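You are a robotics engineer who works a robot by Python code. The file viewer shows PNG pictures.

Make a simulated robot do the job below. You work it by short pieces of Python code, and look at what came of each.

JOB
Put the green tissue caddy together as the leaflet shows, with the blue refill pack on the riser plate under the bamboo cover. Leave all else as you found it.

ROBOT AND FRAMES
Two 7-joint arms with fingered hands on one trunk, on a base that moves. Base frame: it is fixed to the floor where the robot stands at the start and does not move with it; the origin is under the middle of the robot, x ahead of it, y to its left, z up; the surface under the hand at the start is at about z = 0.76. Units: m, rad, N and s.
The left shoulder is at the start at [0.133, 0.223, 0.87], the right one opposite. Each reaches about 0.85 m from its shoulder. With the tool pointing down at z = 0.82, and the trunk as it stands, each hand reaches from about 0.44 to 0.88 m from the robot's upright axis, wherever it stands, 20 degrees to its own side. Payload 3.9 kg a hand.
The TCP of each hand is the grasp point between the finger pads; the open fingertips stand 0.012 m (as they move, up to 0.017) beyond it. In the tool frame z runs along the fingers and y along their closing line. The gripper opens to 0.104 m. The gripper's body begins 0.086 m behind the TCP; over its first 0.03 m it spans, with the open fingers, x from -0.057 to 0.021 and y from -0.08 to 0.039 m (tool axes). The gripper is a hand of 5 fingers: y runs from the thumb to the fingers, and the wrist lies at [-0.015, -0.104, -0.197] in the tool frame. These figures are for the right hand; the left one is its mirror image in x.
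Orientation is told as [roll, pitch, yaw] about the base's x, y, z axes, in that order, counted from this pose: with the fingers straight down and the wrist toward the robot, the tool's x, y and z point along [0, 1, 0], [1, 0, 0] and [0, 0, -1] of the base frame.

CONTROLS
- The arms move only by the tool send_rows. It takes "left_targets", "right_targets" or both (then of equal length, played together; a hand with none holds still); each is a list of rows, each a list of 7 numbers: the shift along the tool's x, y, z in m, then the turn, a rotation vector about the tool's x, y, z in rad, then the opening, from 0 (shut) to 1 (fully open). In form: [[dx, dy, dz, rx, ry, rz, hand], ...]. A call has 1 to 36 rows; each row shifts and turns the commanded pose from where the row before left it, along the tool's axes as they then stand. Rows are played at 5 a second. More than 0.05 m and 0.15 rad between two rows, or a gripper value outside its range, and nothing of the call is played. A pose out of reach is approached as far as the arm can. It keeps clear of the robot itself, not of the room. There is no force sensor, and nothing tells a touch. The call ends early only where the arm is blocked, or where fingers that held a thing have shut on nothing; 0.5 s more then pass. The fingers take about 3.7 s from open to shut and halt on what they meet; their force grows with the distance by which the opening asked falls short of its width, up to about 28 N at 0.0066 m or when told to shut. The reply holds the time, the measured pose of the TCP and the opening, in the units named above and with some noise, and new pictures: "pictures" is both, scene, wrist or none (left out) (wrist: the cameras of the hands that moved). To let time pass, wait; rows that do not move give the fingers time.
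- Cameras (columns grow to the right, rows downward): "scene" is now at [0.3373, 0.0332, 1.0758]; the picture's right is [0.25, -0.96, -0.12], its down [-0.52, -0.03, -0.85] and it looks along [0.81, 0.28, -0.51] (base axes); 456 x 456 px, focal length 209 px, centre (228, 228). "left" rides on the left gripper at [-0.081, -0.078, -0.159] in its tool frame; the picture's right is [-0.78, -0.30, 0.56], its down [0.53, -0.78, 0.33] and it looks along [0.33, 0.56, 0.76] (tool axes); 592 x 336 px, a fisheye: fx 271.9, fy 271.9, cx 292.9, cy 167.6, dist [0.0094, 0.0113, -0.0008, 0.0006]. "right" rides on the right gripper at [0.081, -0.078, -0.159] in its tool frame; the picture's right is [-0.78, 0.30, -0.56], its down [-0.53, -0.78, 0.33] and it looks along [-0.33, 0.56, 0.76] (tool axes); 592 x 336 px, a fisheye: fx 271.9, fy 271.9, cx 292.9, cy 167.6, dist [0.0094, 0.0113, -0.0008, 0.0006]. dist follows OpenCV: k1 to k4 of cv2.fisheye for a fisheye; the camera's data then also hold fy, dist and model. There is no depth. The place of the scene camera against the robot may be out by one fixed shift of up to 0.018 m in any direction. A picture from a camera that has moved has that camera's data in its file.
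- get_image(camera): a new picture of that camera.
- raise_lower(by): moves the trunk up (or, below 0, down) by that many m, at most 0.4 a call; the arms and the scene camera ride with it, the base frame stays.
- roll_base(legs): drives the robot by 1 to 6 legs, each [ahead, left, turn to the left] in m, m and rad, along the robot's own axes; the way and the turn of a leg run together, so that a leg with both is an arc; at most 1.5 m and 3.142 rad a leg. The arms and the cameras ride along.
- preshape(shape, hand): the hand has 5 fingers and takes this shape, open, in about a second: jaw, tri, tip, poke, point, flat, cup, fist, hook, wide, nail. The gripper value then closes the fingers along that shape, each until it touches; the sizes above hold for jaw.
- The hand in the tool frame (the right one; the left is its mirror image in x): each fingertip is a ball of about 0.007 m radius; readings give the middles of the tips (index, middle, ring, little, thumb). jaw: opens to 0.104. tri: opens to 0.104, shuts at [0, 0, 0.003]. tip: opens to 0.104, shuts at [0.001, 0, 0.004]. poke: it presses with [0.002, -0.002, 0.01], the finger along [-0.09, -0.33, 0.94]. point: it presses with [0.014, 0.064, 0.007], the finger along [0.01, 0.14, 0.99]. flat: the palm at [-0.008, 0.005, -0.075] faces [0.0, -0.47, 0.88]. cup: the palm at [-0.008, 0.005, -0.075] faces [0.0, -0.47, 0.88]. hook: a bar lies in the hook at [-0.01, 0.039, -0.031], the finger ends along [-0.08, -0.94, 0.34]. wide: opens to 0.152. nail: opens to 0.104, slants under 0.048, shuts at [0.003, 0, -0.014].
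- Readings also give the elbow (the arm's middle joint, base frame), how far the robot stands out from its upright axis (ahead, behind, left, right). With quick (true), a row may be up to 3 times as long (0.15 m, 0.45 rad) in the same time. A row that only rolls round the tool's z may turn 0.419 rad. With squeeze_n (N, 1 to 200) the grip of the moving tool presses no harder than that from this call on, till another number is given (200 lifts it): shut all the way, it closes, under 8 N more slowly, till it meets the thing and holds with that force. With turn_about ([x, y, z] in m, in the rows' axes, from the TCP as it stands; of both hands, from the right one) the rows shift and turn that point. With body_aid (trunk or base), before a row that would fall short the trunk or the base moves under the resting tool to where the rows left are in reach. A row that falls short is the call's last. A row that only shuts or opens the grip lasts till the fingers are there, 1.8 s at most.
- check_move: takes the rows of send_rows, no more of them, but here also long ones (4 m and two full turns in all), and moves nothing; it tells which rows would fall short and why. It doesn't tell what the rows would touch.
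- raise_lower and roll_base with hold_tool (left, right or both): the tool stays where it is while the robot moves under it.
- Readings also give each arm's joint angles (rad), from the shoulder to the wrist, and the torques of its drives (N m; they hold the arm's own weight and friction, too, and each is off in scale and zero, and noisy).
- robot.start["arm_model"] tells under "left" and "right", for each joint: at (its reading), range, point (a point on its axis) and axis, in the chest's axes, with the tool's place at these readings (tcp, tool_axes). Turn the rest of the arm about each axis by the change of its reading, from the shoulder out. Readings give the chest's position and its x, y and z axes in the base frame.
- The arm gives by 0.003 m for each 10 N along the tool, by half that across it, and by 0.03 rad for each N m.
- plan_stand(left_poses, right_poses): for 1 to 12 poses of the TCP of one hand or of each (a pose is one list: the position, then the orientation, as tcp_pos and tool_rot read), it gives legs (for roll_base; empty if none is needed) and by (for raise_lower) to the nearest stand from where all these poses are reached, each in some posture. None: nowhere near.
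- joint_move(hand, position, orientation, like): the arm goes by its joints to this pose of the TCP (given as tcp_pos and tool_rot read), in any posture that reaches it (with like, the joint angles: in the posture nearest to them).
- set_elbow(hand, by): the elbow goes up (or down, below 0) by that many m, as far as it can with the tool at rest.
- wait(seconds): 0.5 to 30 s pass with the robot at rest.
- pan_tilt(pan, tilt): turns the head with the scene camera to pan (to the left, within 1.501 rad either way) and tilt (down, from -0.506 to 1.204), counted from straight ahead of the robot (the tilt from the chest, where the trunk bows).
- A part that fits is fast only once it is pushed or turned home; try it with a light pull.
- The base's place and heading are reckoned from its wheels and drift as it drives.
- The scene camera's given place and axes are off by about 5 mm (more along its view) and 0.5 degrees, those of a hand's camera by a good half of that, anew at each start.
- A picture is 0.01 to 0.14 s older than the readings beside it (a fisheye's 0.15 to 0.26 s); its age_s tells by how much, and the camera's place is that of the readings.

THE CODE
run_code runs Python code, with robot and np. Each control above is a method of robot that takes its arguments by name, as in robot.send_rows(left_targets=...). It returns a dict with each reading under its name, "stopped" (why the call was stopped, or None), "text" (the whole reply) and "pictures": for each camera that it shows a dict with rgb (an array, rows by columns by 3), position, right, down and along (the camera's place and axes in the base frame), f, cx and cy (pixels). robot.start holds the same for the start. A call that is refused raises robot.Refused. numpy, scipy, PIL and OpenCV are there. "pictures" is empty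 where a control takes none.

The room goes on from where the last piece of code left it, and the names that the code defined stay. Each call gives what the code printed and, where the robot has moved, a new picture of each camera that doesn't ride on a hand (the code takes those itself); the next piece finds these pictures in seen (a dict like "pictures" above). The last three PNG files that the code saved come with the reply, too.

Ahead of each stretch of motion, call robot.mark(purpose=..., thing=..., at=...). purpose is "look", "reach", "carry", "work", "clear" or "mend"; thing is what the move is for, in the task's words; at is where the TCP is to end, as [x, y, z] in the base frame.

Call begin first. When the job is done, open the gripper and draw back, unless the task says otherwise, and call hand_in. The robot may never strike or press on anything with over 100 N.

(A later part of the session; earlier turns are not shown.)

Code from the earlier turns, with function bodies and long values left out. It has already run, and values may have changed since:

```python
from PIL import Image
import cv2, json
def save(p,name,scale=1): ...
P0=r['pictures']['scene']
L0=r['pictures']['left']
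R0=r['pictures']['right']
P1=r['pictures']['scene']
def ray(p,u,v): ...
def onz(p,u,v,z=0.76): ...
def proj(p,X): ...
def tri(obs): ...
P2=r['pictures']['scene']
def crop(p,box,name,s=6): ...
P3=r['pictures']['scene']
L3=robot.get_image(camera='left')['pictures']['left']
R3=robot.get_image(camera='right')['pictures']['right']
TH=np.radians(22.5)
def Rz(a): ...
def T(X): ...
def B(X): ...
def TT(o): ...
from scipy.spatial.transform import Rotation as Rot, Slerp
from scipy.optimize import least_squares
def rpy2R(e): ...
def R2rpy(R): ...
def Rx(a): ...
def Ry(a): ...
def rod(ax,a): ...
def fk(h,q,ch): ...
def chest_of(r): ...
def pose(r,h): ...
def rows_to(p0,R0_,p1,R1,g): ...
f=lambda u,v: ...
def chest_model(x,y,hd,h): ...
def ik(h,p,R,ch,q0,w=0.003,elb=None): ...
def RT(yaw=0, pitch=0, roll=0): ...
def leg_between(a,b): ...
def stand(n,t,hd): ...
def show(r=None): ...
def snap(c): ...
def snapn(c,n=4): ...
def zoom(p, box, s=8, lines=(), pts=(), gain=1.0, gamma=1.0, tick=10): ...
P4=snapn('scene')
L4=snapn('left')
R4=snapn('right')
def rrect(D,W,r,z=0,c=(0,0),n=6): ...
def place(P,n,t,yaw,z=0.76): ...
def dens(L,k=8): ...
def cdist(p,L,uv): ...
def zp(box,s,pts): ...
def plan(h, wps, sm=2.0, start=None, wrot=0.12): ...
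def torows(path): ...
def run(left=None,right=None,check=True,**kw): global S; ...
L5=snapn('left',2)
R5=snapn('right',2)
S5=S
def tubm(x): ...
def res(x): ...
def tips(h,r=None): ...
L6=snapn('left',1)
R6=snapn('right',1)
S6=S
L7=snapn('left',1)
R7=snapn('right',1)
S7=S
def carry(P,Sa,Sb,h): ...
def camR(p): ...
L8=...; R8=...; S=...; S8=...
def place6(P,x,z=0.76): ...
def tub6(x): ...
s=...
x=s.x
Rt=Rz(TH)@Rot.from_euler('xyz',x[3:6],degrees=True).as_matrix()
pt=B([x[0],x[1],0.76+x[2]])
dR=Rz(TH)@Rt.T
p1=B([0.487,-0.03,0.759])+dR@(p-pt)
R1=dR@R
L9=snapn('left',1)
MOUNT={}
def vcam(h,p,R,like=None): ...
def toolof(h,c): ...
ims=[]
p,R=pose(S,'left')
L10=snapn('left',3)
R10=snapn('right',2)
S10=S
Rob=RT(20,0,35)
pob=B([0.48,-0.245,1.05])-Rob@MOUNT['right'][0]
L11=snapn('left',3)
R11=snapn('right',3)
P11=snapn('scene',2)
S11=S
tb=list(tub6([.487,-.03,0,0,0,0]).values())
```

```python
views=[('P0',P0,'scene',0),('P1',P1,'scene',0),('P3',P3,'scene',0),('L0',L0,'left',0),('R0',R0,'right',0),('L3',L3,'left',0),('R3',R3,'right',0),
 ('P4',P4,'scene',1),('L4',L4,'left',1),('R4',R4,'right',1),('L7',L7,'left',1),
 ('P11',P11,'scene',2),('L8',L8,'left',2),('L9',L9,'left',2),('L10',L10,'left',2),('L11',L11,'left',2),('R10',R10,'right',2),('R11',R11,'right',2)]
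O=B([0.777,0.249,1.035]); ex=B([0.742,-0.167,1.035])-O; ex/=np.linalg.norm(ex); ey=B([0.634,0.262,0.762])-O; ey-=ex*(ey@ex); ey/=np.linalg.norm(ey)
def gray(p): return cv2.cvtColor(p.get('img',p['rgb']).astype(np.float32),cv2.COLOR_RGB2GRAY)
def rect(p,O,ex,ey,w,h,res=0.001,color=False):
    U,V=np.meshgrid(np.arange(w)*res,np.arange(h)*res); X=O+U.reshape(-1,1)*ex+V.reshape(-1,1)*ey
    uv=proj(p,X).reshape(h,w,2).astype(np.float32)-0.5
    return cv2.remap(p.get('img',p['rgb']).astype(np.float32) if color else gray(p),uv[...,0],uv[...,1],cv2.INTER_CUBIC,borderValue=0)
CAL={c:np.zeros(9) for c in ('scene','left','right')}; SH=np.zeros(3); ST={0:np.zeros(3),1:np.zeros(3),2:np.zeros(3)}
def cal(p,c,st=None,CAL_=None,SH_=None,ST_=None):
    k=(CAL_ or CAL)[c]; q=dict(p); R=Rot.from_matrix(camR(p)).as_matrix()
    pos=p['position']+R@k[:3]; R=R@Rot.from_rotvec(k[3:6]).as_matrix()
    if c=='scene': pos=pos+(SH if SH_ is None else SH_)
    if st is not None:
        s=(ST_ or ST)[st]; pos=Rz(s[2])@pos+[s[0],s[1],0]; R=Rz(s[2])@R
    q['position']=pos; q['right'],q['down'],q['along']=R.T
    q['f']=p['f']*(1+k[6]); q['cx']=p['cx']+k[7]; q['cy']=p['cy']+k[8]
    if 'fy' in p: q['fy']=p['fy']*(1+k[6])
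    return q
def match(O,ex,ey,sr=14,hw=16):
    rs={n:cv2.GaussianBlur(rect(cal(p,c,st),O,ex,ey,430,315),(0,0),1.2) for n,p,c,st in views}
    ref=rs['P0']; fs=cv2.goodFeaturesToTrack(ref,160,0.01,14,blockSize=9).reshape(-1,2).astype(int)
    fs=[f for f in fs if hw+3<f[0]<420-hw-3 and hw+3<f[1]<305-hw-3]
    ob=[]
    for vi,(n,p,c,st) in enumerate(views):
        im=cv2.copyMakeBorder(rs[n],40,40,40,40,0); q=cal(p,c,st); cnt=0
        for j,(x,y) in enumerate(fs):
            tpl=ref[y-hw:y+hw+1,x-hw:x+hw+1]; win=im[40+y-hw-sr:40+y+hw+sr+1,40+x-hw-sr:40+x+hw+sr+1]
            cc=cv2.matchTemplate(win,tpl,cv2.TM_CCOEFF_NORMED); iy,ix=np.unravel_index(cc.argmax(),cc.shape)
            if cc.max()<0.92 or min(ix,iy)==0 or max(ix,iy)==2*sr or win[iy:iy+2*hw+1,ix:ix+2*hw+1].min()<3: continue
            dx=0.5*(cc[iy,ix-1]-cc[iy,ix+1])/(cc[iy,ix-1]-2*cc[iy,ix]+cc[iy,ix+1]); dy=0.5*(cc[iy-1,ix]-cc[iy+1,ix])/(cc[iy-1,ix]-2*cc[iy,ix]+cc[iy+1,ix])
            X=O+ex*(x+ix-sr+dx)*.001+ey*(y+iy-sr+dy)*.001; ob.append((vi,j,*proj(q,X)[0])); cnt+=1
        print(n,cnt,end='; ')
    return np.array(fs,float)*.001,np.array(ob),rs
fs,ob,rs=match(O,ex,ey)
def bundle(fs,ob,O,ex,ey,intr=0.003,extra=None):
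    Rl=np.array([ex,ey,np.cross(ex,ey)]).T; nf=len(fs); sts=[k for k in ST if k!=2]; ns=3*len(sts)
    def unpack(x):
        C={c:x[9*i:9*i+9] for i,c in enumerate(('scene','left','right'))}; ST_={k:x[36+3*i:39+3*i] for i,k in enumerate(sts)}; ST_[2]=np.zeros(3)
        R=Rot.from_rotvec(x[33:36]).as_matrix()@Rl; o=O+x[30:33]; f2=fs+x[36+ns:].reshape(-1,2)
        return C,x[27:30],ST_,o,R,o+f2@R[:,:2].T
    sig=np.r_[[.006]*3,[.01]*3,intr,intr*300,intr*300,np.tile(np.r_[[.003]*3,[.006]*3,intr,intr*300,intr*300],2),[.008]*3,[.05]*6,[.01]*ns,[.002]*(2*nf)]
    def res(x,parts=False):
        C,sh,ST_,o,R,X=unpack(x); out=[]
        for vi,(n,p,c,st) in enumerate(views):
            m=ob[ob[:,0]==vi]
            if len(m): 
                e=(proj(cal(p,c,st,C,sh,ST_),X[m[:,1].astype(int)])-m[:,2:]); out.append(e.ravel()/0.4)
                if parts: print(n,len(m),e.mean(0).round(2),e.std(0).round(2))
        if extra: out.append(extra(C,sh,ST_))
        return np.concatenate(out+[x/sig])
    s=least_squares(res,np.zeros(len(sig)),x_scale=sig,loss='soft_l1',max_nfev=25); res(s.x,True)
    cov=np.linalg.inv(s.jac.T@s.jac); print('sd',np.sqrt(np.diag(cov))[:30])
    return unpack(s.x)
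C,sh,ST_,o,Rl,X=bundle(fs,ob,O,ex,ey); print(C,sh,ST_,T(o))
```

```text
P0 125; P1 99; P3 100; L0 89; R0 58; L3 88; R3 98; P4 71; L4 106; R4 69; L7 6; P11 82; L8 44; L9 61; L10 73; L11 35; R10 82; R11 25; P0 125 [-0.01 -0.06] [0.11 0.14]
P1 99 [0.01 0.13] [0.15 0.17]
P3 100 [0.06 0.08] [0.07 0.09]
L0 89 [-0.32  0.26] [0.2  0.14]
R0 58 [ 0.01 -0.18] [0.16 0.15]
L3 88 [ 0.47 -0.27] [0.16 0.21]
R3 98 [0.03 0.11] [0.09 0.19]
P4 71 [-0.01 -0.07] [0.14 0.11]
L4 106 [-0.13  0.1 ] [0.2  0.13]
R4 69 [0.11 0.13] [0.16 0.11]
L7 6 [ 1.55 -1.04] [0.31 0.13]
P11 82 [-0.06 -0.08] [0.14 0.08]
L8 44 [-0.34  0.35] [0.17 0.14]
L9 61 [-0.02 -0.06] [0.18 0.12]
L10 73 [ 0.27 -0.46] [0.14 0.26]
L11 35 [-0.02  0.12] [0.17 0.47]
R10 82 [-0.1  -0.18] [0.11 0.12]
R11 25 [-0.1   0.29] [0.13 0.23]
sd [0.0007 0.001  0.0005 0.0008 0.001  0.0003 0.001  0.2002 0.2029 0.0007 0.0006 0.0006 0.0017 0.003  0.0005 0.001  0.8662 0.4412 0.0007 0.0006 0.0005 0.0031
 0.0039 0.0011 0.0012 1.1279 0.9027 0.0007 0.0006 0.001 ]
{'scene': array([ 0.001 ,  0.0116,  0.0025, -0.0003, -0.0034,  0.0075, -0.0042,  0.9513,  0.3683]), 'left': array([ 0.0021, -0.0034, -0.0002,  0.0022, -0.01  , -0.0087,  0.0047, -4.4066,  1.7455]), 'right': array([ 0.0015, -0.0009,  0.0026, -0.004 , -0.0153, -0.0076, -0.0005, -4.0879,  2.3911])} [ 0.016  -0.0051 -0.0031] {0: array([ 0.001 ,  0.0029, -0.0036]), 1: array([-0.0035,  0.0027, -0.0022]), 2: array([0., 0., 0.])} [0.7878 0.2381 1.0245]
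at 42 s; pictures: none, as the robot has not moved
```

```python
CAL={c:np.r_[C[c],0,0] for c in C}; SH=sh; ST=ST_; O,ex,ey=o,Rl[:,0],Rl[:,1]
def cal(p,c,st=None,CAL_=None,SH_=None,ST_=None,dv=None):
    k=(CAL_ or CAL)[c]; q=dict(p); R=Rot.from_matrix(camR(p)).as_matrix()
    pos=p['position']+R@k[:3]; R=R@Rot.from_rotvec(k[3:6]).as_matrix()
    if dv is not None: pos=pos+dv[:3]; R=Rot.from_rotvec(dv[3:6]).as_matrix()@R
    if c=='scene': pos=pos+(SH if SH_ is None else SH_)
    if st is not None:
        s=(ST_ or ST)[st]; pos=Rz(s[2])@pos+[s[0],s[1],0]; R=Rz(s[2])@R
    q['position']=pos; q['right'],q['down'],q['along']=R.T
    q['f']=p['f']*(1+k[6]); q['cx']=p['cx']+k[7]; q['cy']=p['cy']+k[8]
    if 'fy' in p: q['fy']=p['fy']*(1+k[6]+k[9]); q['dist']=p['dist']+[k[10],0,0,0]
    return q
fs,ob,rs=match(O,ex,ey,sr=6,hw=14)
def bundle(fs,ob,O,ex,ey,intr=0.003,pp=1.0,extra=None):
    Rl=np.array([ex,ey,np.cross(ex,ey)]).T; nf=len(fs); sts=[k for k in ST if k!=2]; ns=3*len(sts); nv=6*len(views)
    def unpack(x):
        C={c:x[11*i:11*i+11] for i,c in enumerate(('scene','left','right'))}; ST_={k:x[42+3*i:45+3*i] for i,k in enumerate(sts)}; ST_[2]=np.zeros(3)
        R=Rot.from_rotvec(x[39:42]).as_matrix()@Rl; o=O+x[36:39]; f2=fs+x[42+ns+nv:].reshape(-1,2)
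        return C,x[33:36],ST_,o,R,o+f2@R[:,:2].T,x[42+ns:42+ns+nv].reshape(-1,6)
    sig=np.r_[[.006]*3,[.01]*3,intr,pp,pp,intr,intr,np.tile(np.r_[[.003]*3,[.006]*3,intr,pp,pp,intr,intr],2),[.008]*3,[.05]*6,[.01]*ns,np.tile([.0004]*3+[.001]*3,len(views)),[.002]*(2*nf)]
    def res(x,parts=False):
        C,sh,ST_,o,R,X,dv=unpack(x); out=[]
        for vi,(n,p,c,st) in enumerate(views):
            m=ob[ob[:,0]==vi]
            if len(m): 
                e=(proj(cal(p,c,st,C,sh,ST_,dv[vi]),X[m[:,1].astype(int)])-m[:,2:]); out.append(e.ravel()/0.3)
                if parts: print(n,len(m),e.std(0).round(2),(dv[vi]*1000).round(1))
        if extra: out.append(extra(C,sh,ST_))
        return np.concatenate(out+[x/sig])
    s=least_squares(res,np.zeros(len(sig)),x_scale=sig,max_nfev=12); print('\ncost',s.cost); res(s.x,True)
    return unpack(s.x)
sol={}
for intr,pp in [(1e-5,0.3),(0.01,3)]:
    sol[pp]=bundle(fs,ob,O,ex,ey,intr,pp); C,sh,ST_,o,Rl,X,dv=sol[pp]; print(C,sh,ST_,T(o))
```

```text
P0 133; P1 101; P3 108; L0 98; R0 66; L3 91; R3 118; P4 75; L4 112; R4 74; L7 6; P11 92; L8 45; L9 65; L10 78; L11 39; R10 96; R11 66; 
cost 232.98747572142804
P0 133 [0.07 0.08] [ 0.2  0.1 -0.1 -0.4 -0.2  0. ]
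P1 101 [0.12 0.1 ] [-0.2 -0.  -0.3 -0.   0.8  0.4]
P3 108 [0.07 0.11] [-0.3 -0.1  0.3  0.1  0.3 -0.1]
L0 98 [0.09 0.1 ] [ 0.1  0.7 -0.3  1.4  0.2  1.6]
R0 66 [0.11 0.1 ] [ 0.1  0.   0.2  0.9 -0.6  0.2]
L3 91 [0.11 0.11] [ 0.3 -0.4 -0.2 -1.  -0.1 -0.9]
R3 118 [0.1  0.09] [-0.3 -0.2 -0.1  0.5  0.3 -0.9]
P4 75 [0.08 0.07] [ 0.2 -0.  -0.1 -0.3 -0.3 -0.1]
L4 112 [0.08 0.1 ] [-0.2  0.6 -0.2  0.4  0.2  0.8]
R4 74 [0.14 0.13] [ 0.   0.3  0.2 -1.7  0.8  0. ]
L7 6 [0.07 0.12] [ 0.  -0.9  0.1 -1.3 -0.2 -0.7]
P11 92 [0.1  0.15] [ 0.1  0.1  0.1  0.4 -0.6 -0.1]
L8 45 [0.08 0.11] [-0.3  0.  -0.   0.8  0.1  0.3]
L9 65 [0.05 0.08] [ 0.1 -0.1 -0.   0.9  0.5 -0.8]
L10 78 [0.12 0.14] [ 0.5 -0.3  0.2 -0.3 -0.7 -0.8]
L11 39 [0.15 0.24] [-0.4  0.2  0.4 -0.7 -0.3  0.6]
R10 96 [0.11 0.1 ] [ 0.2 -0.   0.2 -0.7 -1.   0.7]
R11 66 [0.15 0.24] [-0.3  0.2 -0.4  1.   0.3 -0.2]
{'scene': array([-0.0024,  0.0078, -0.0005,  0.0002, -0.0032,  0.0072, -0.    ,  0.0197,  0.1644,  0.    , -0.    ]), 'left': array([ 0.0025, -0.0047,  0.0006,  0.0033,  0.0028, -0.0067, -0.    , -0.0174,  0.4644, -0.    , -0.    ]), 'right': array([ 0.0019, -0.0007,  0.0002,  0.0044, -0.0018, -0.0043, -0.    , -0.0392,  0.2702, -0.    , -0.    ])} [ 0.0142 -0.0051 -0.0051] {0: array([ 0.0013,  0.0023, -0.0044]), 1: array([-0.0013,  0.0003,  0.    ]), 2: array([0., 0., 0.])} [0.7869 0.2386 1.0264]

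cost 206.0058784469407
P0 133 [0.07 0.08] [ 0.1  0.1 -0.1 -0.2 -0.2  0.5]
P1 101 [0.12 0.1 ] [-0.1 -0.  -0.2 -0.2  0.4  0.3]
P3 108 [0.07 0.1 ] [-0.1 -0.   0.2  0.2  0.  -0.1]
L0 98 [0.09 0.1 ] [ 0.   0.7 -0.2  1.2  0.1  1.4]
R0 66 [0.1  0.09] [ 0.2 -0.1  0.7  0.4 -0.7  0.4]
L3 91 [0.1  0.11] [ 0.1 -0.6  0.1 -1.3  0.1 -1.5]
R3 118 [0.09 0.08] [-0.2 -0.1 -0.4 -0.3  0.3 -0.9]
P4 75 [0.08 0.07] [ 0.1 -0.1  0.  -0.2 -0.4 -0.3]
L4 112 [0.07 0.09] [ 0.   0.3 -0.3  1.1  0.8  0.4]
R4 74 [0.14 0.09] [-0.2  0.1 -0.  -1.1  0.7  0.2]
L7 6 [0.07 0.08] [ 0.1 -0.3  0.  -0.4 -0.2 -0.3]
P11 92 [0.1  0.15] [ 0.   0.   0.   0.3 -0.1 -0.3]
L8 45 [0.09 0.11] [-0.3  0.1 -0.1  0.3 -0.1  0.6]
L9 65 [0.05 0.08] [ 0.1 -0.1 -0.   0.   0.3 -0.5]
L10 78 [0.11 0.13] [ 0.3 -0.4  0.2 -0.8 -0.9 -0.5]
L11 39 [0.14 0.23] [-0.2  0.3  0.3  0.1 -0.1  0.5]
R10 96 [0.11 0.1 ] [ 0.2 -0.   0.  -0.1 -0.6  0.1]
R11 66 [0.15 0.24] [-0.1  0.1 -0.2  0.8  0.4  0.1]
{'scene': array([-0.0021,  0.0075,  0.0012,  0.0007, -0.0022,  0.0077, -0.0027,  0.3534,  0.1793, -0.    ,  0.    ]), 'left': array([ 0.0022, -0.0036, -0.0004,  0.0004, -0.0004, -0.0062,  0.0017, -0.5773,  1.2813, -0.0002, -0.0027]), 'right': array([-0.0003, -0.0003,  0.0011,  0.0004,  0.0009, -0.004 , -0.0046, -0.204 ,  1.4135,  0.0005, -0.0012])} [ 0.0125 -0.0049 -0.0049] {0: array([ 0.0007,  0.0021, -0.0048]), 1: array([-0.0012,  0.0006, -0.0005]), 2: array([0., 0., 0.])} [0.7861 0.2392 1.0267]
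at 42 s; pictures: none, as the robot has not moved
```

```python
CAL,SH,ST,o,Rl,LX,dv=sol[0.3]; O,ex,ey=o,Rl[:,0],Rl[:,1]
V={n:cal(p,c,st,dv=dv[i]) for i,(n,p,c,st) in enumerate(views)}
V['L5']=cal(L5,'left',1);V['R7']=cal(R7,'right',1);V['P2']=cal(P2,'scene',0)
def look(c,n=2,st=None): return cal(snapn(c,n),c,st)
zoom(V['L11'],(270,150,520,336),5,pts=tips('left'),gain=1.2).save('l.png')
zoom(V['R11'],(40,30,150,150),9,pts=tips('left'),gain=1.1).save('r.png')
zoom(V['P1'],(168,208,292,308),10,gain=1.3).save('s.png')
```

```text
at 42 s; pictures: l.png, r.png, s.png
```

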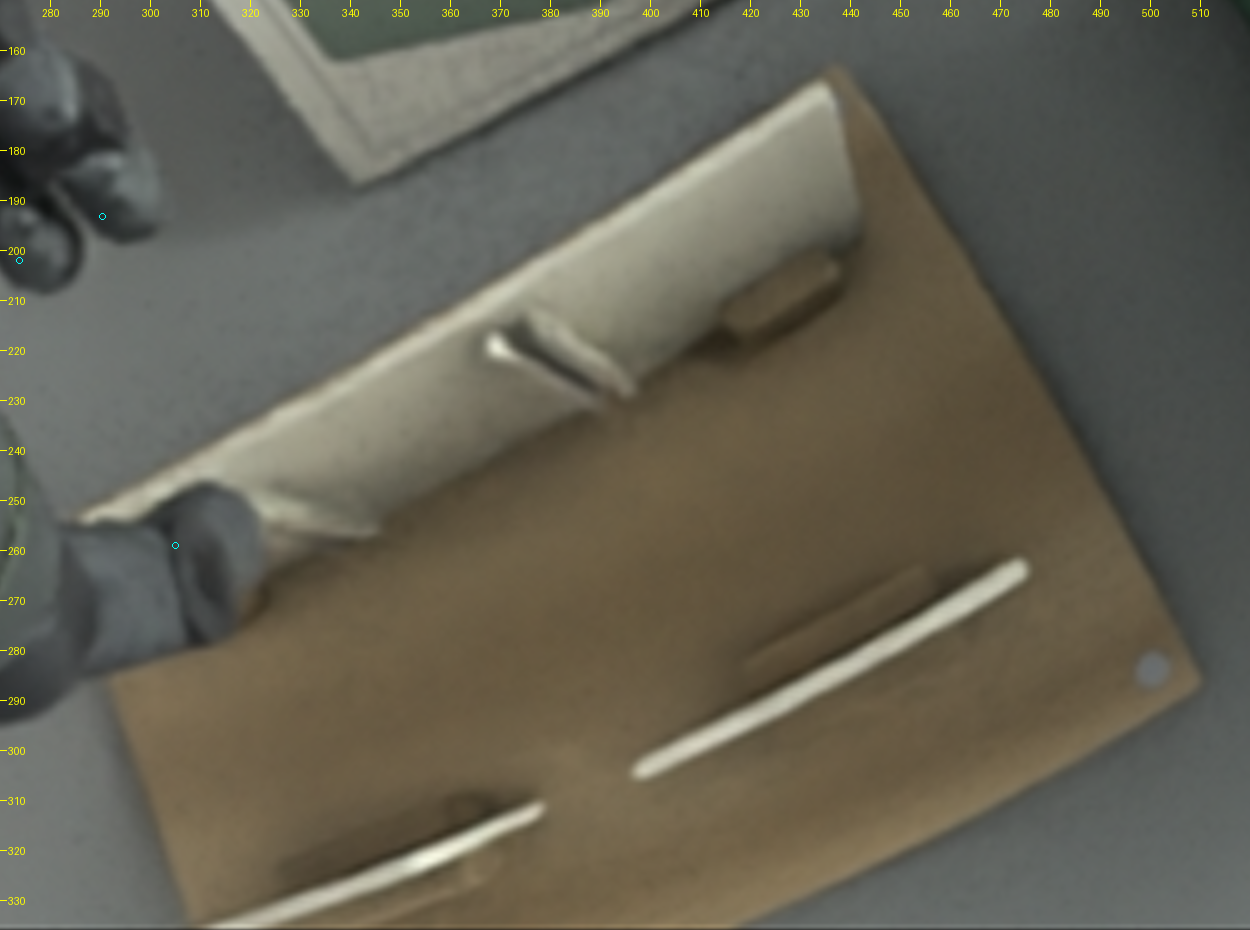

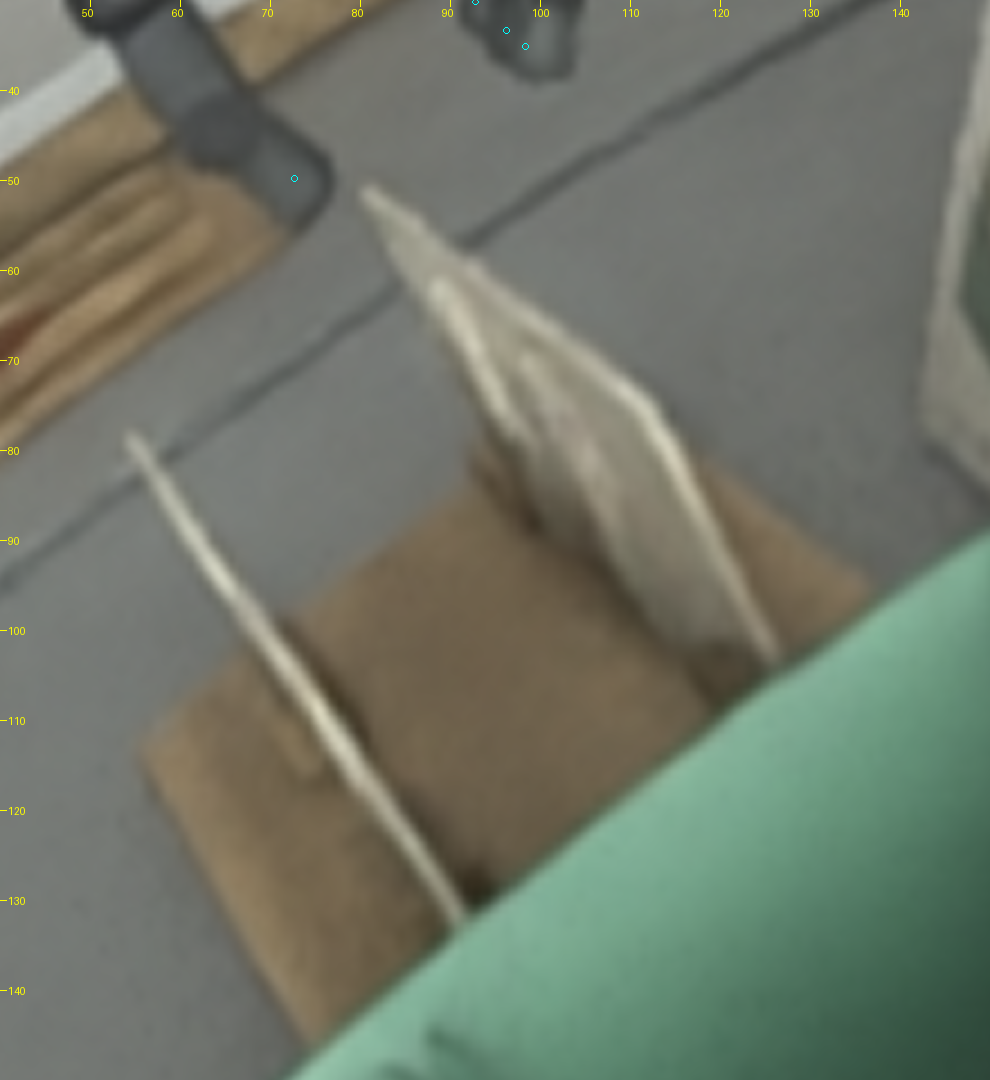

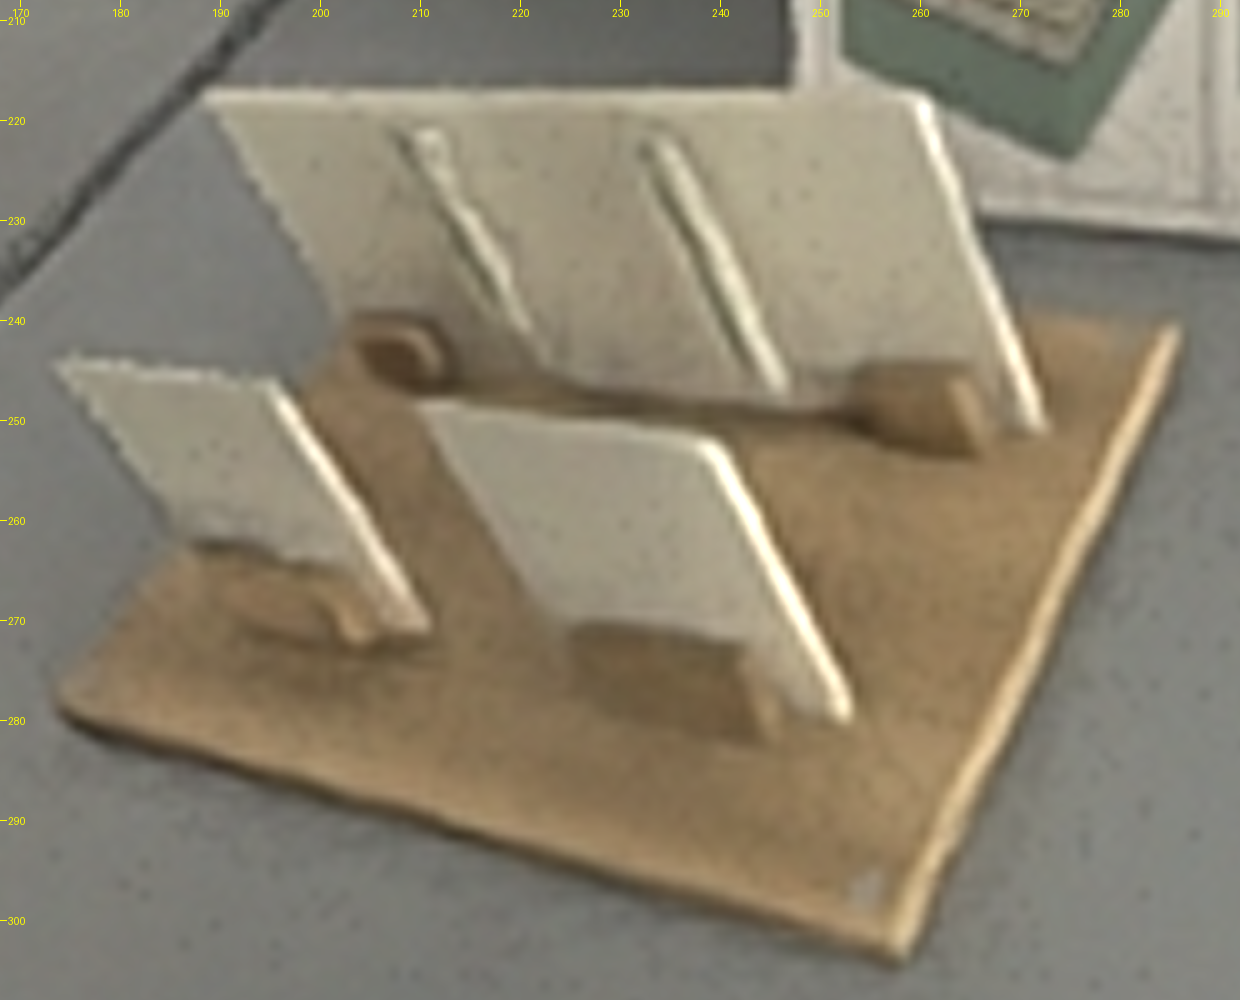

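```python
def ball(p,X,r=0.007):
    d=X-p['position'];d/=np.linalg.norm(d);a=np.cross(d,[0,0,1.]);a/=np.linalg.norm(a);b=np.cross(d,a)
    return np.array([X+r*(a*np.cos(t)+b*np.sin(t)) for t in np.linspace(0,2*np.pi,25)])
def tipsc(h,raw,r): 
    p,R=toolof(h,raw); return np.array(r[h+'_fingertips'])@R.T+p
def tipview(h,raw,r,box,s=6):
    c=cal(raw,h); tp=tipsc(h,raw,r)
    a=np.array(zoom(raw,box,s,lines=[(ball(raw,X),'red') for X in tp],gain=1.5)); b=np.array(zoom(c,box,s,lines=[(ball(c,X),'cyan') for X in tp],gain=1.5))
    k=(b==[0,255,255]).all(2); a[k]=b[k]; return a
Image.fromarray(np.hstack([tipview('left',L11,S11,(240,160,340,300)),tipview('left',L10,S10,(240,160,340,300))])).save('l.png')
Image.fromarray(np.hstack([tipview('left',L4,S4 if 'S4' in globals() else robot.start,(230,125,350,330),5),tipview('right',R10,S10,(240,125,360,330),5)])).save('r.png')
```

```text
at 42 s; pictures: l.png, r.png
```

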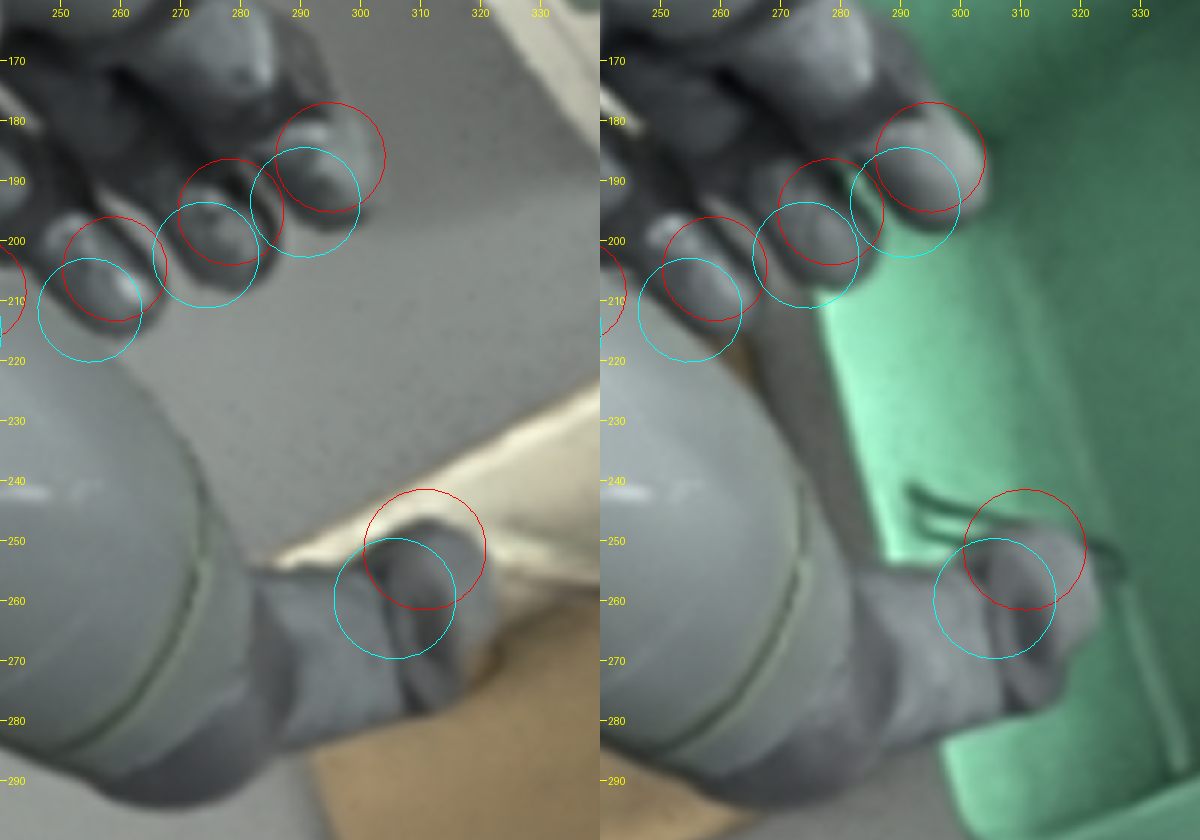

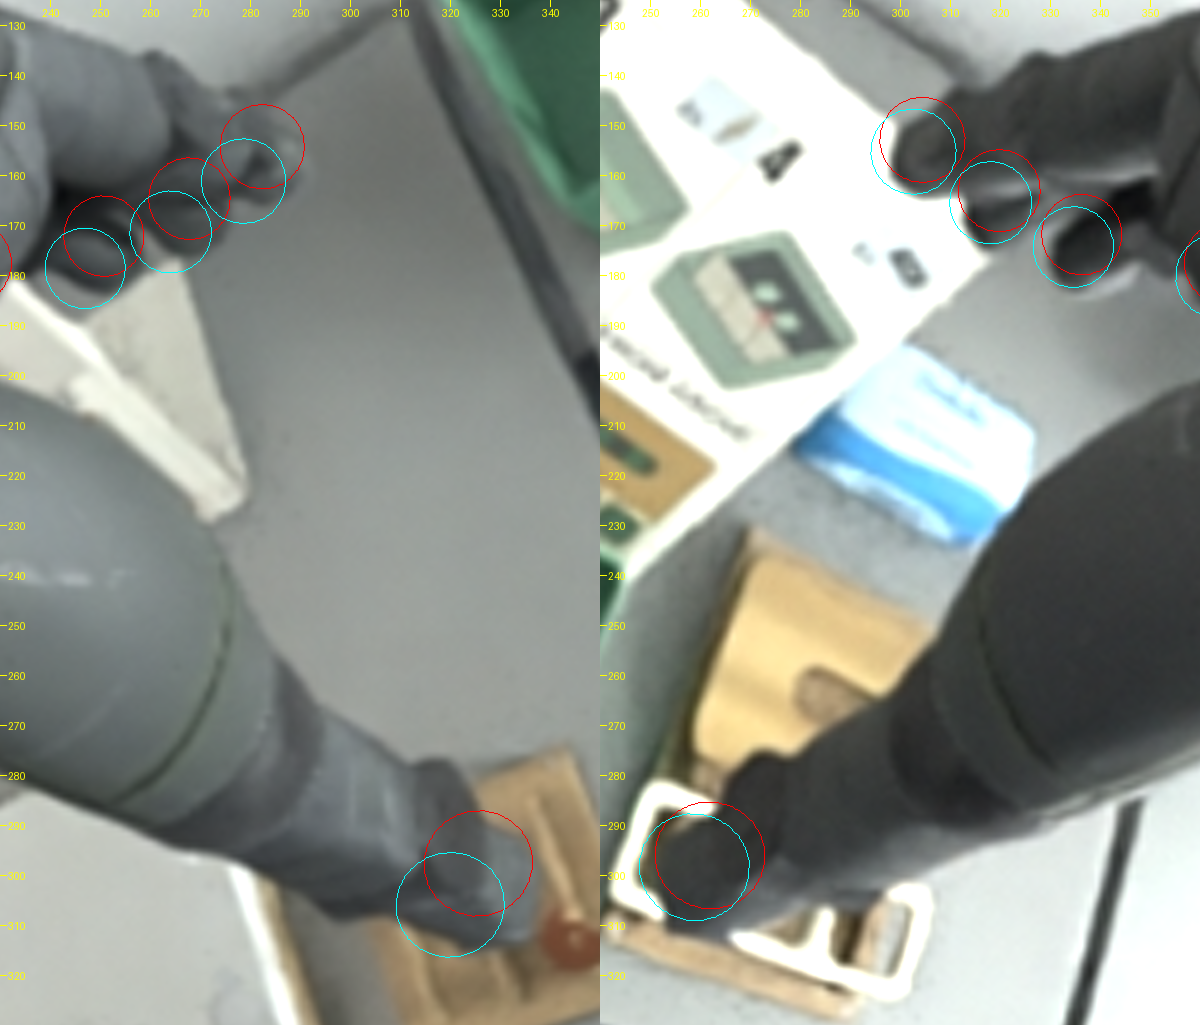

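```python
tipobs=[('left',L11,tipsc('left',L11,S11)[[0,1,2,4]],np.array([(294,190),(277.5,200),(258.5,207.5),(312,257)])),
        ('right',R10,tipsc('right',R10,S10)[[0,1,2,4]],np.array([(305.5,156),(320,166.5),(337.5,175),(261,300)]))]
def extra(C,sh,ST_): return np.concatenate([(proj(cal(p,h,None,C,sh,ST_),X)-uv).ravel()/1.0 for h,p,X,uv in tipobs])
sol['t']=bundle(fs,ob,O,ex,ey,1e-5,0.5,extra); C,sh,ST_,o,Rl,X,dv=sol['t']; print(C,sh,ST_,T(o),extra(C,sh,ST_))
CAL,SH,ST,o,Rl,LX,dv=sol['t']; O,ex,ey=o,Rl[:,0],Rl[:,1]
V={n:cal(p,c,st,dv=dv[i]) for i,(n,p,c,st) in enumerate(views)}
V['L5']=cal(L5,'left',1);V['R7']=cal(R7,'right',1);V['P2']=cal(P2,'scene',0)
fl=lambda u,v:(V['L11'],270+u/5,150+v/5); fr=lambda u,v:(V['R11'],40+u/9,30+v/9); fp=lambda u,v:(V['P1'],168+u/10,208+v/10); f7=lambda u,v:(V['R7'],u/4,40+v/4)
print('LD TR',TT([fl(828,88),fr(645,402),fp(924,97),f7(540,1032)]))
print('LD TL',TT([fr(367,188),fp(203,93),f7(218,841)]))
print('LD BR',TT([fl(864,232),fp(1040,433)]))
print('SD1 TR',TT([fl(1026,566),fp(712,447)]),'TL',TT([fl(634,772),fp(418,402)]))
print('SD2 TR',TT([fl(543,808),fp(274,385)]),'TL',TT([fr(130,433),fp(55,363),f7(178,980)]))
print('screw',TT([fl(1152,669),fp(865,890)]),'corner',TT([fl(1203,682),fp(897,942)]))
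```

```text
cost 246.82190677760428
P0 133 [0.07 0.08] [ 0.3  0.1 -0.1 -0.6 -0.1  0.1]
P1 101 [0.11 0.1 ] [-0.1  0.  -0.3  0.2  0.7  0.1]
P3 108 [0.07 0.11] [-0.2 -0.1  0.3  0.2  0.  -0.1]
L0 98 [0.09 0.1 ] [ 0.1  0.6 -0.4  1.2  0.3  1.4]
R0 66 [0.11 0.09] [-0.2  0.1  0.5  1.1 -0.5  0.8]
L3 91 [0.11 0.11] [ 0.3 -0.6 -0.3 -1.2 -0.  -1.1]
R3 118 [0.1  0.09] [-0.3 -0.2  0.1  0.5  0.3 -0.7]
P4 75 [0.08 0.07] [ 0.  -0.1 -0.1 -0.3  0.  -0.1]
L4 112 [0.08 0.1 ] [-0.1  0.5 -0.3  0.6  0.3  0.8]
R4 74 [0.14 0.12] [-0.1  0.3  0.3 -1.6  1.   0. ]
L7 6 [0.07 0.11] [ 0.1 -0.8  0.2 -1.2 -0.4 -0.6]
P11 92 [0.09 0.16] [-0.   0.   0.2  0.2 -0.5  0. ]
L8 45 [0.08 0.11] [-0.2 -0.  -0.1  0.6  0.1  0.2]
L9 65 [0.06 0.08] [ 0.1 -0.3  0.   0.8  0.2 -0.8]
L10 78 [0.12 0.14] [ 0.6 -0.4  0.2 -0.6 -0.9 -0.8]
L11 39 [0.15 0.24] [-0.2 -0.   0.3 -0.7 -0.3  0.4]
R10 96 [0.11 0.1 ] [ 0.2 -0.1  0.5 -0.8 -1.3  0.5]
R11 66 [0.15 0.24] [-0.3  0.8 -1.   0.8  0.5 -0.6]
{'scene': array([-0.0023,  0.0082, -0.0002, -0.0004, -0.0033,  0.0077, -0.    ,  0.0414,  0.2035, -0.    , -0.    ]), 'left': array([ 0.0002, -0.0028,  0.0005,  0.0011,  0.0024, -0.0063, -0.    , -0.1161,  0.9705, -0.    , -0.    ]), 'right': array([ 0.0001, -0.0018, -0.0007,  0.0025, -0.0037, -0.0051, -0.    , -0.254 ,  0.7355, -0.    , -0.    ])} [ 0.0133 -0.0026 -0.004 ] {0: array([ 0.0007,  0.0014, -0.0038]), 1: array([-0.0012,  0.0002, -0.0001]), 2: array([0., 0., 0.])} [0.786  0.2412 1.0269] [-0.0584  1.1654 -0.2214  0.0597 -0.6464  1.8439 -2.7394  0.0318 -0.3733  0.6413  0.4116  0.2801 -0.6764  0.5951  1.0182 -0.7288]
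LD TR (array([0.5626, 0.1626, 0.8542]), [[-2.1, 0.3], [0.4, 0.5], [-0.9, -0.1], [1.0, 0.7]])
LD TL (array([0.5615, 0.3524, 0.8544]), [[-0.3, -0.0], [-0.1, 0.2], [0.4, -0.3]])
LD BR (array([0.5611, 0.1618, 0.7694]), [[-0.1, 0.3], [0.1, -0.1]])
SD1 TR (array([0.4864, 0.1703, 0.8413]), [[-0.1, 0.4], [0.1, -0.1]]) TL (array([0.4862, 0.2352, 0.8431]), [[0.0, -0.0], [-0.0, 0.0]])
SD2 TR (array([0.4813, 0.2521, 0.8536]), [[-3.3, 9.1], [3.8, -1.3]]) TL (array([0.4866, 0.3418, 0.8411]), [[-0.1, 0.2], [0.3, -0.3], [-0.3, 0.0]])
screw (array([0.455 , 0.1527, 0.7688]), [[-0.0, 0.1], [0.1, -0.0]]) corner (array([0.4478, 0.1443, 0.7675]), [[0.1, -0.6], [-0.3, 0.2]])
at 42 s; pictures: none, as the robot has not moved
```

```python
zoom(V['L10'],(260,70,500,310),5,gain=1.4,gamma=0.8).save('l.png')
zoom(V['R11'],(30,80,270,320),5,gain=1.1,gamma=0.8).save('r.png')
a=np.array(zoom(V['R11'],(65,128,125,188),10,gain=1.1,gamma=1.3));b=np.array(zoom(V['L10'],(420,135,480,195),10,gain=1.8,gamma=0.8))
c=np.array(zoom(V['R11'],(50,205,135,290),600/85,gain=2.2,gamma=0.8));d=np.array(zoom(V['L9'],(310,30,370,90),10,gain=1.8,gamma=0.8))
Image.fromarray(np.vstack([np.hstack([a,b]),np.hstack([cv2.resize(c,(600,600)),d])])).save('s.png')
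```

```text
at 42 s; pictures: l.png, r.png, s.png
```

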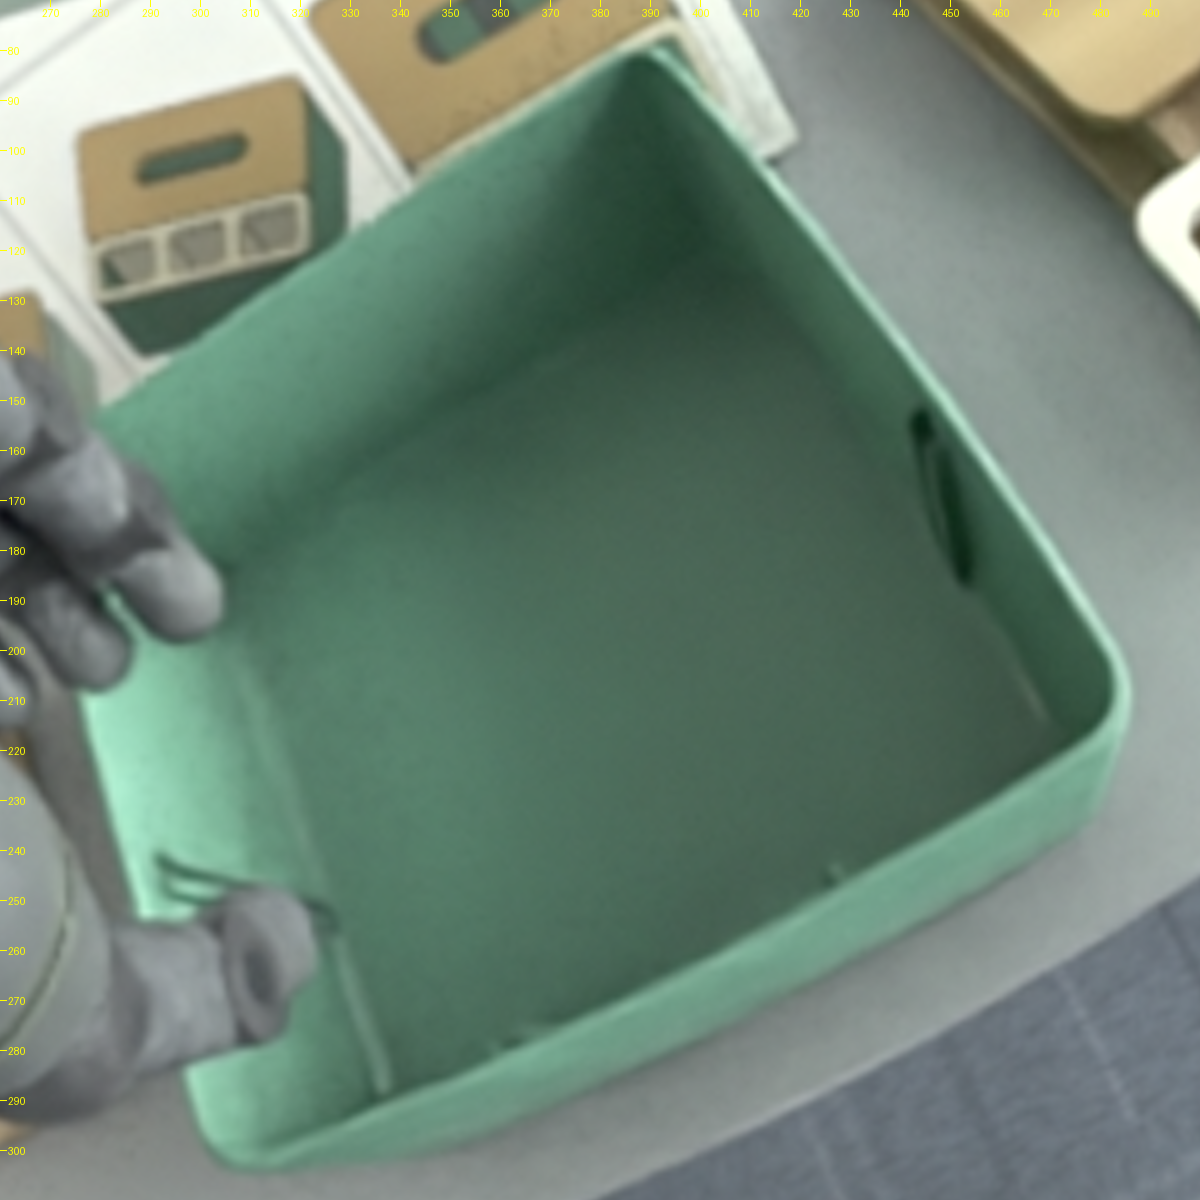

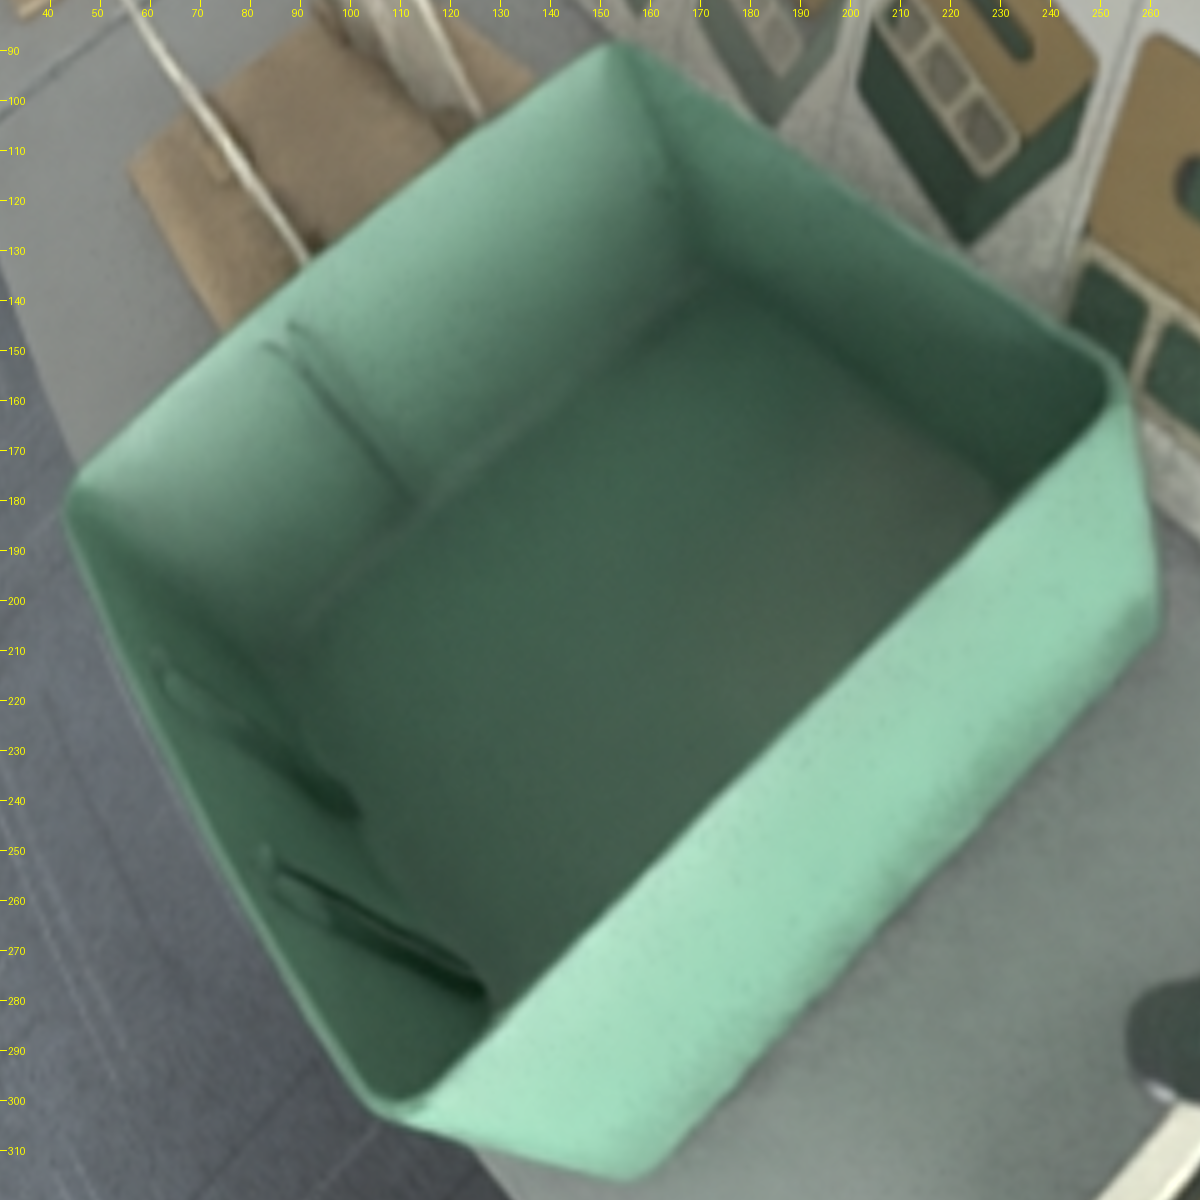

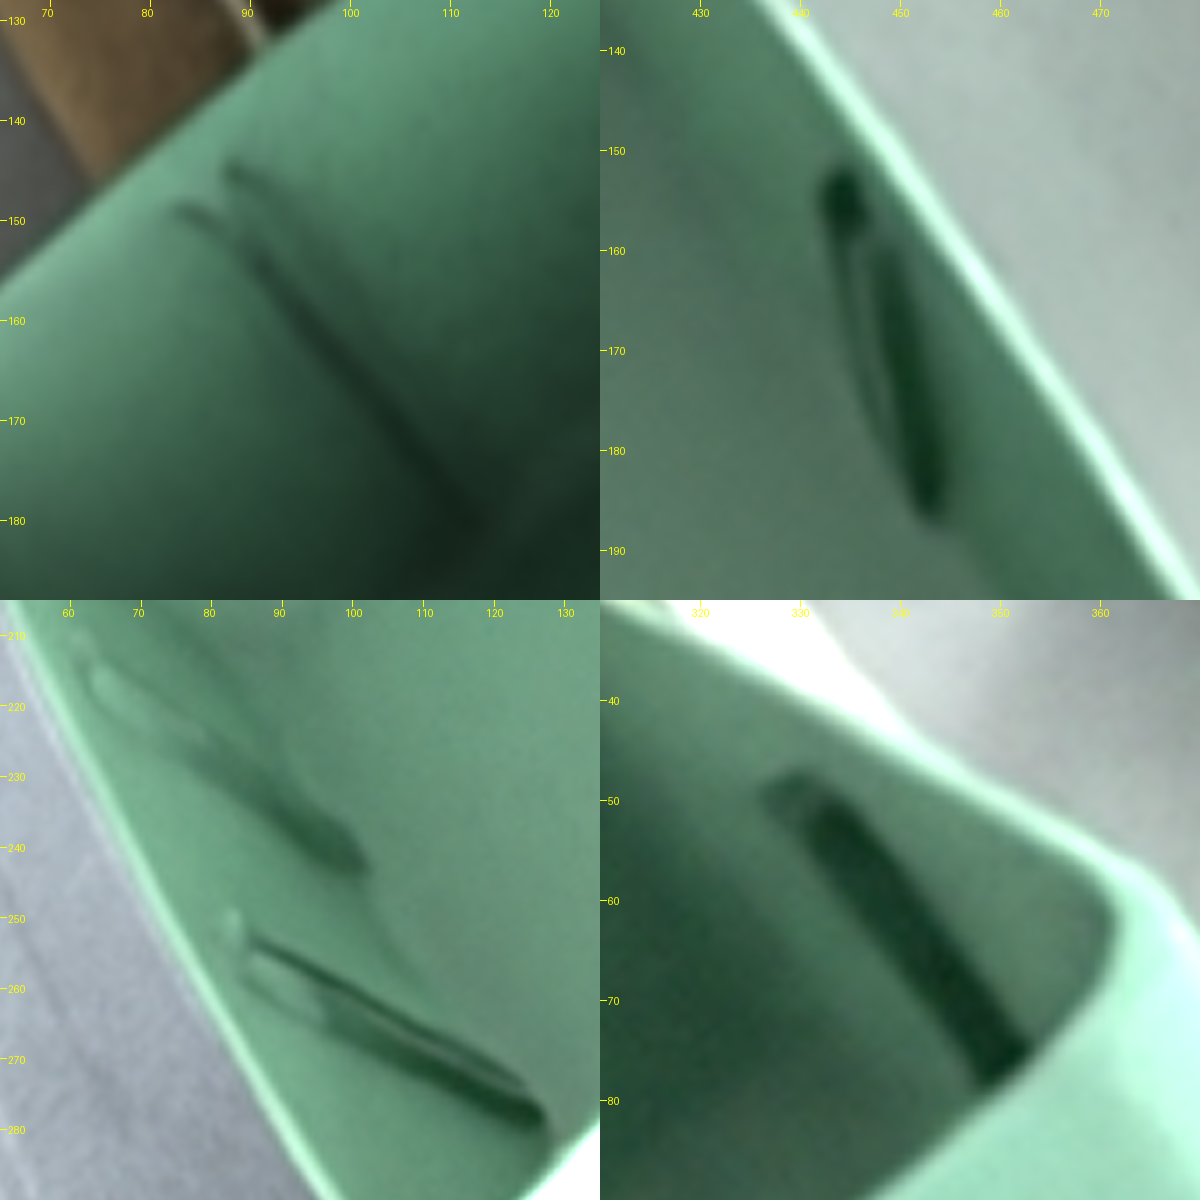

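```python
obs=[(V['L10'],'top',zp((260,70),5,[(645,42),(560,90),(415,187),(140,379),(700,80),(768,161),(870,289),(1000,469),(1100,618),(1132,690),(78,705),(110,820),(136,912),(184,1070),(205,1138),(250,1168)])),
 (V['L10'],'in',zp((260,70),5,[(650,55),(730,135),(900,350),(1050,565),(1113,690),(1060,762),(900,853),(700,964),(400,1098)])),
 (V['L10'],'bot',zp((260,70),5,[(1000,882),(850,963),(700,1038),(500,1125)])),
 (V['R11'],'top',zp((30,80),5,[(615,38),(550,75),(400,187),(250,312),(130,422),(64,510),(110,630),(200,822),(300,1002),(385,1118),(700,80),(850,186),(1000,281),(1100,342)])),
 (V['R11'],'in',zp((30,80),5,[(1060,450),(900,605),(700,806),(500,1018),(400,1101),(1108,385)])),
 (V['R11'],'bot',zp((30,80),5,[(630,1183),(720,1103),(850,960),(1000,798),(1130,668)]))]
def tubp(x): 
    n,t,yaw,D,W,zt,r,zb,th=x
    return dict(top=place(rrect(D,W,r,0),n,t,yaw,zt),bot=place(rrect(D,W,r,0),n,t,yaw,zb),**{'in':place(rrect(D-2*th,W-2*th,r-th,0),n,t,yaw,zt)})
s=least_squares(lambda x:np.concatenate([cdist(p,tubp(x)[k],uv) for p,k,uv in obs]),[0.49,-0.03,0,.187,.196,.851,.014,.76,.0025],x_scale=[.01,.01,1]+[.01]*6); print(s.x,s.fun.round(1))
TUB=s.x.copy()
def tolocal(X,tb=None):
    tb=TUB if tb is None else tb; return (T(X)-[tb[0],tb[1],0])@Rz(np.radians(tb[2]))
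def fromlocal(P,tb=None):
    tb=TUB if tb is None else tb; return place(P,*tb[:3],0)
def onplane(p,u,v,X0,N):
    o,d=ray(p,u,v); return o+d*((X0-o)@N)/(d@N)
def onloc(p,u,v,ax,val,tb=None):
    e=np.eye(3)[ax]; return tolocal(onplane(p,u,v,fromlocal(e*val,tb),fromlocal(e,tb)-fromlocal(e*0,tb)),tb)
Wi=TUB[4]/2-TUB[8]; Di=TUB[3]/2-TUB[8]
for uv in [(82.7,149),(88,144.5),(92,155.5),(103,169),(113,180)]: print('left groove R11',onloc(V['R11'],*uv,1,Wi-0.002))
for uv in [(291.8,241.6),(292.6,247.6),(326,252.5)]: print('left groove L10',onloc(V['L10'],*uv,1,Wi-0.002))
print(tolocal(tri([(V['R11'],82.7,149),(V['L10'],292.6,247.6)])[0]),tolocal(tri([(V['R11'],88,144.5),(V['L10'],291.8,241.6)])[0]))
print('right',tolocal(tri([(V['L10'],443.8,153),(V['L9'],328,48.5)])[0]),tolocal(tri([(V['L10'],448,159.5),(V['L9'],332.3,50.7)])[0]))
for uv in [(443.8,153),(448,159.5)]: print(onloc(V['L10'],*uv,2,0.842))
for uv in [(83,249.5),(84,258),(61,210),(62,216)]: print('front',onloc(V['R11'],*uv,0,-Di+0.002))
zoom(V['L10'],(260,70,500,310),5,gain=1.4,gamma=0.8,lines=tubp(TUB).values()).save('l.png')
zoom(V['R11'],(30,80,270,320),5,gain=1.1,gamma=0.8,lines=tubp(TUB).values()).save('r.png')
```

```text
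[ 0.4914 -0.0327 -0.3087  0.19    0.1952  0.8535  0.013   0.7678  0.0026] [ 0.4 -0.7 -0.3 -0.2  0.7  0.5  0.3 -0.1 -0.   0.5  0.4  0.3  0.1 -0.5 -0.4 -0.2 -0.2  0.3  0.3  0.2 -0.4  1.3  0.4  0.9 -0.1  0.7  0.2  0.  -0.7  0.8  0.5
  0.4  0.1 -0.3 -1.  -1.4 -1.2 -0.9  0.6  0.6 -0.5  0.1  0.9 -1.2 -1.  -0.5  0.5  0.  -0.9  0.6  0.4 -0.4 -0.8  0.3]
left groove R11 [-0.028   0.093   0.8464]
left groove R11 [-0.0192  0.093   0.8463]
left groove R11 [-0.0239  0.093   0.8292]
left groove R11 [-0.0239  0.093   0.7997]
left groove R11 [-0.0232  0.093   0.7721]
left groove L10 [-0.0203  0.093   0.8457]
left groove L10 [-0.0281  0.093   0.8476]
left groove L10 [-0.0226  0.093   0.7661]
[-0.0278  0.0936  0.8463] [-0.0196  0.0936  0.8455]
right [-0.0212 -0.0918  0.845 ] [-0.0292 -0.092   0.8447]
[-0.0199 -0.0928  0.842 ]
[-0.028  -0.0925  0.842 ]
front [-0.0904 -0.0198  0.8367]
front [-0.0904 -0.0368  0.8464]
front [-0.0904  0.0428  0.8399]
front [-0.0904  0.0279  0.8454]
at 42 s; pictures: l.png, r.png
```

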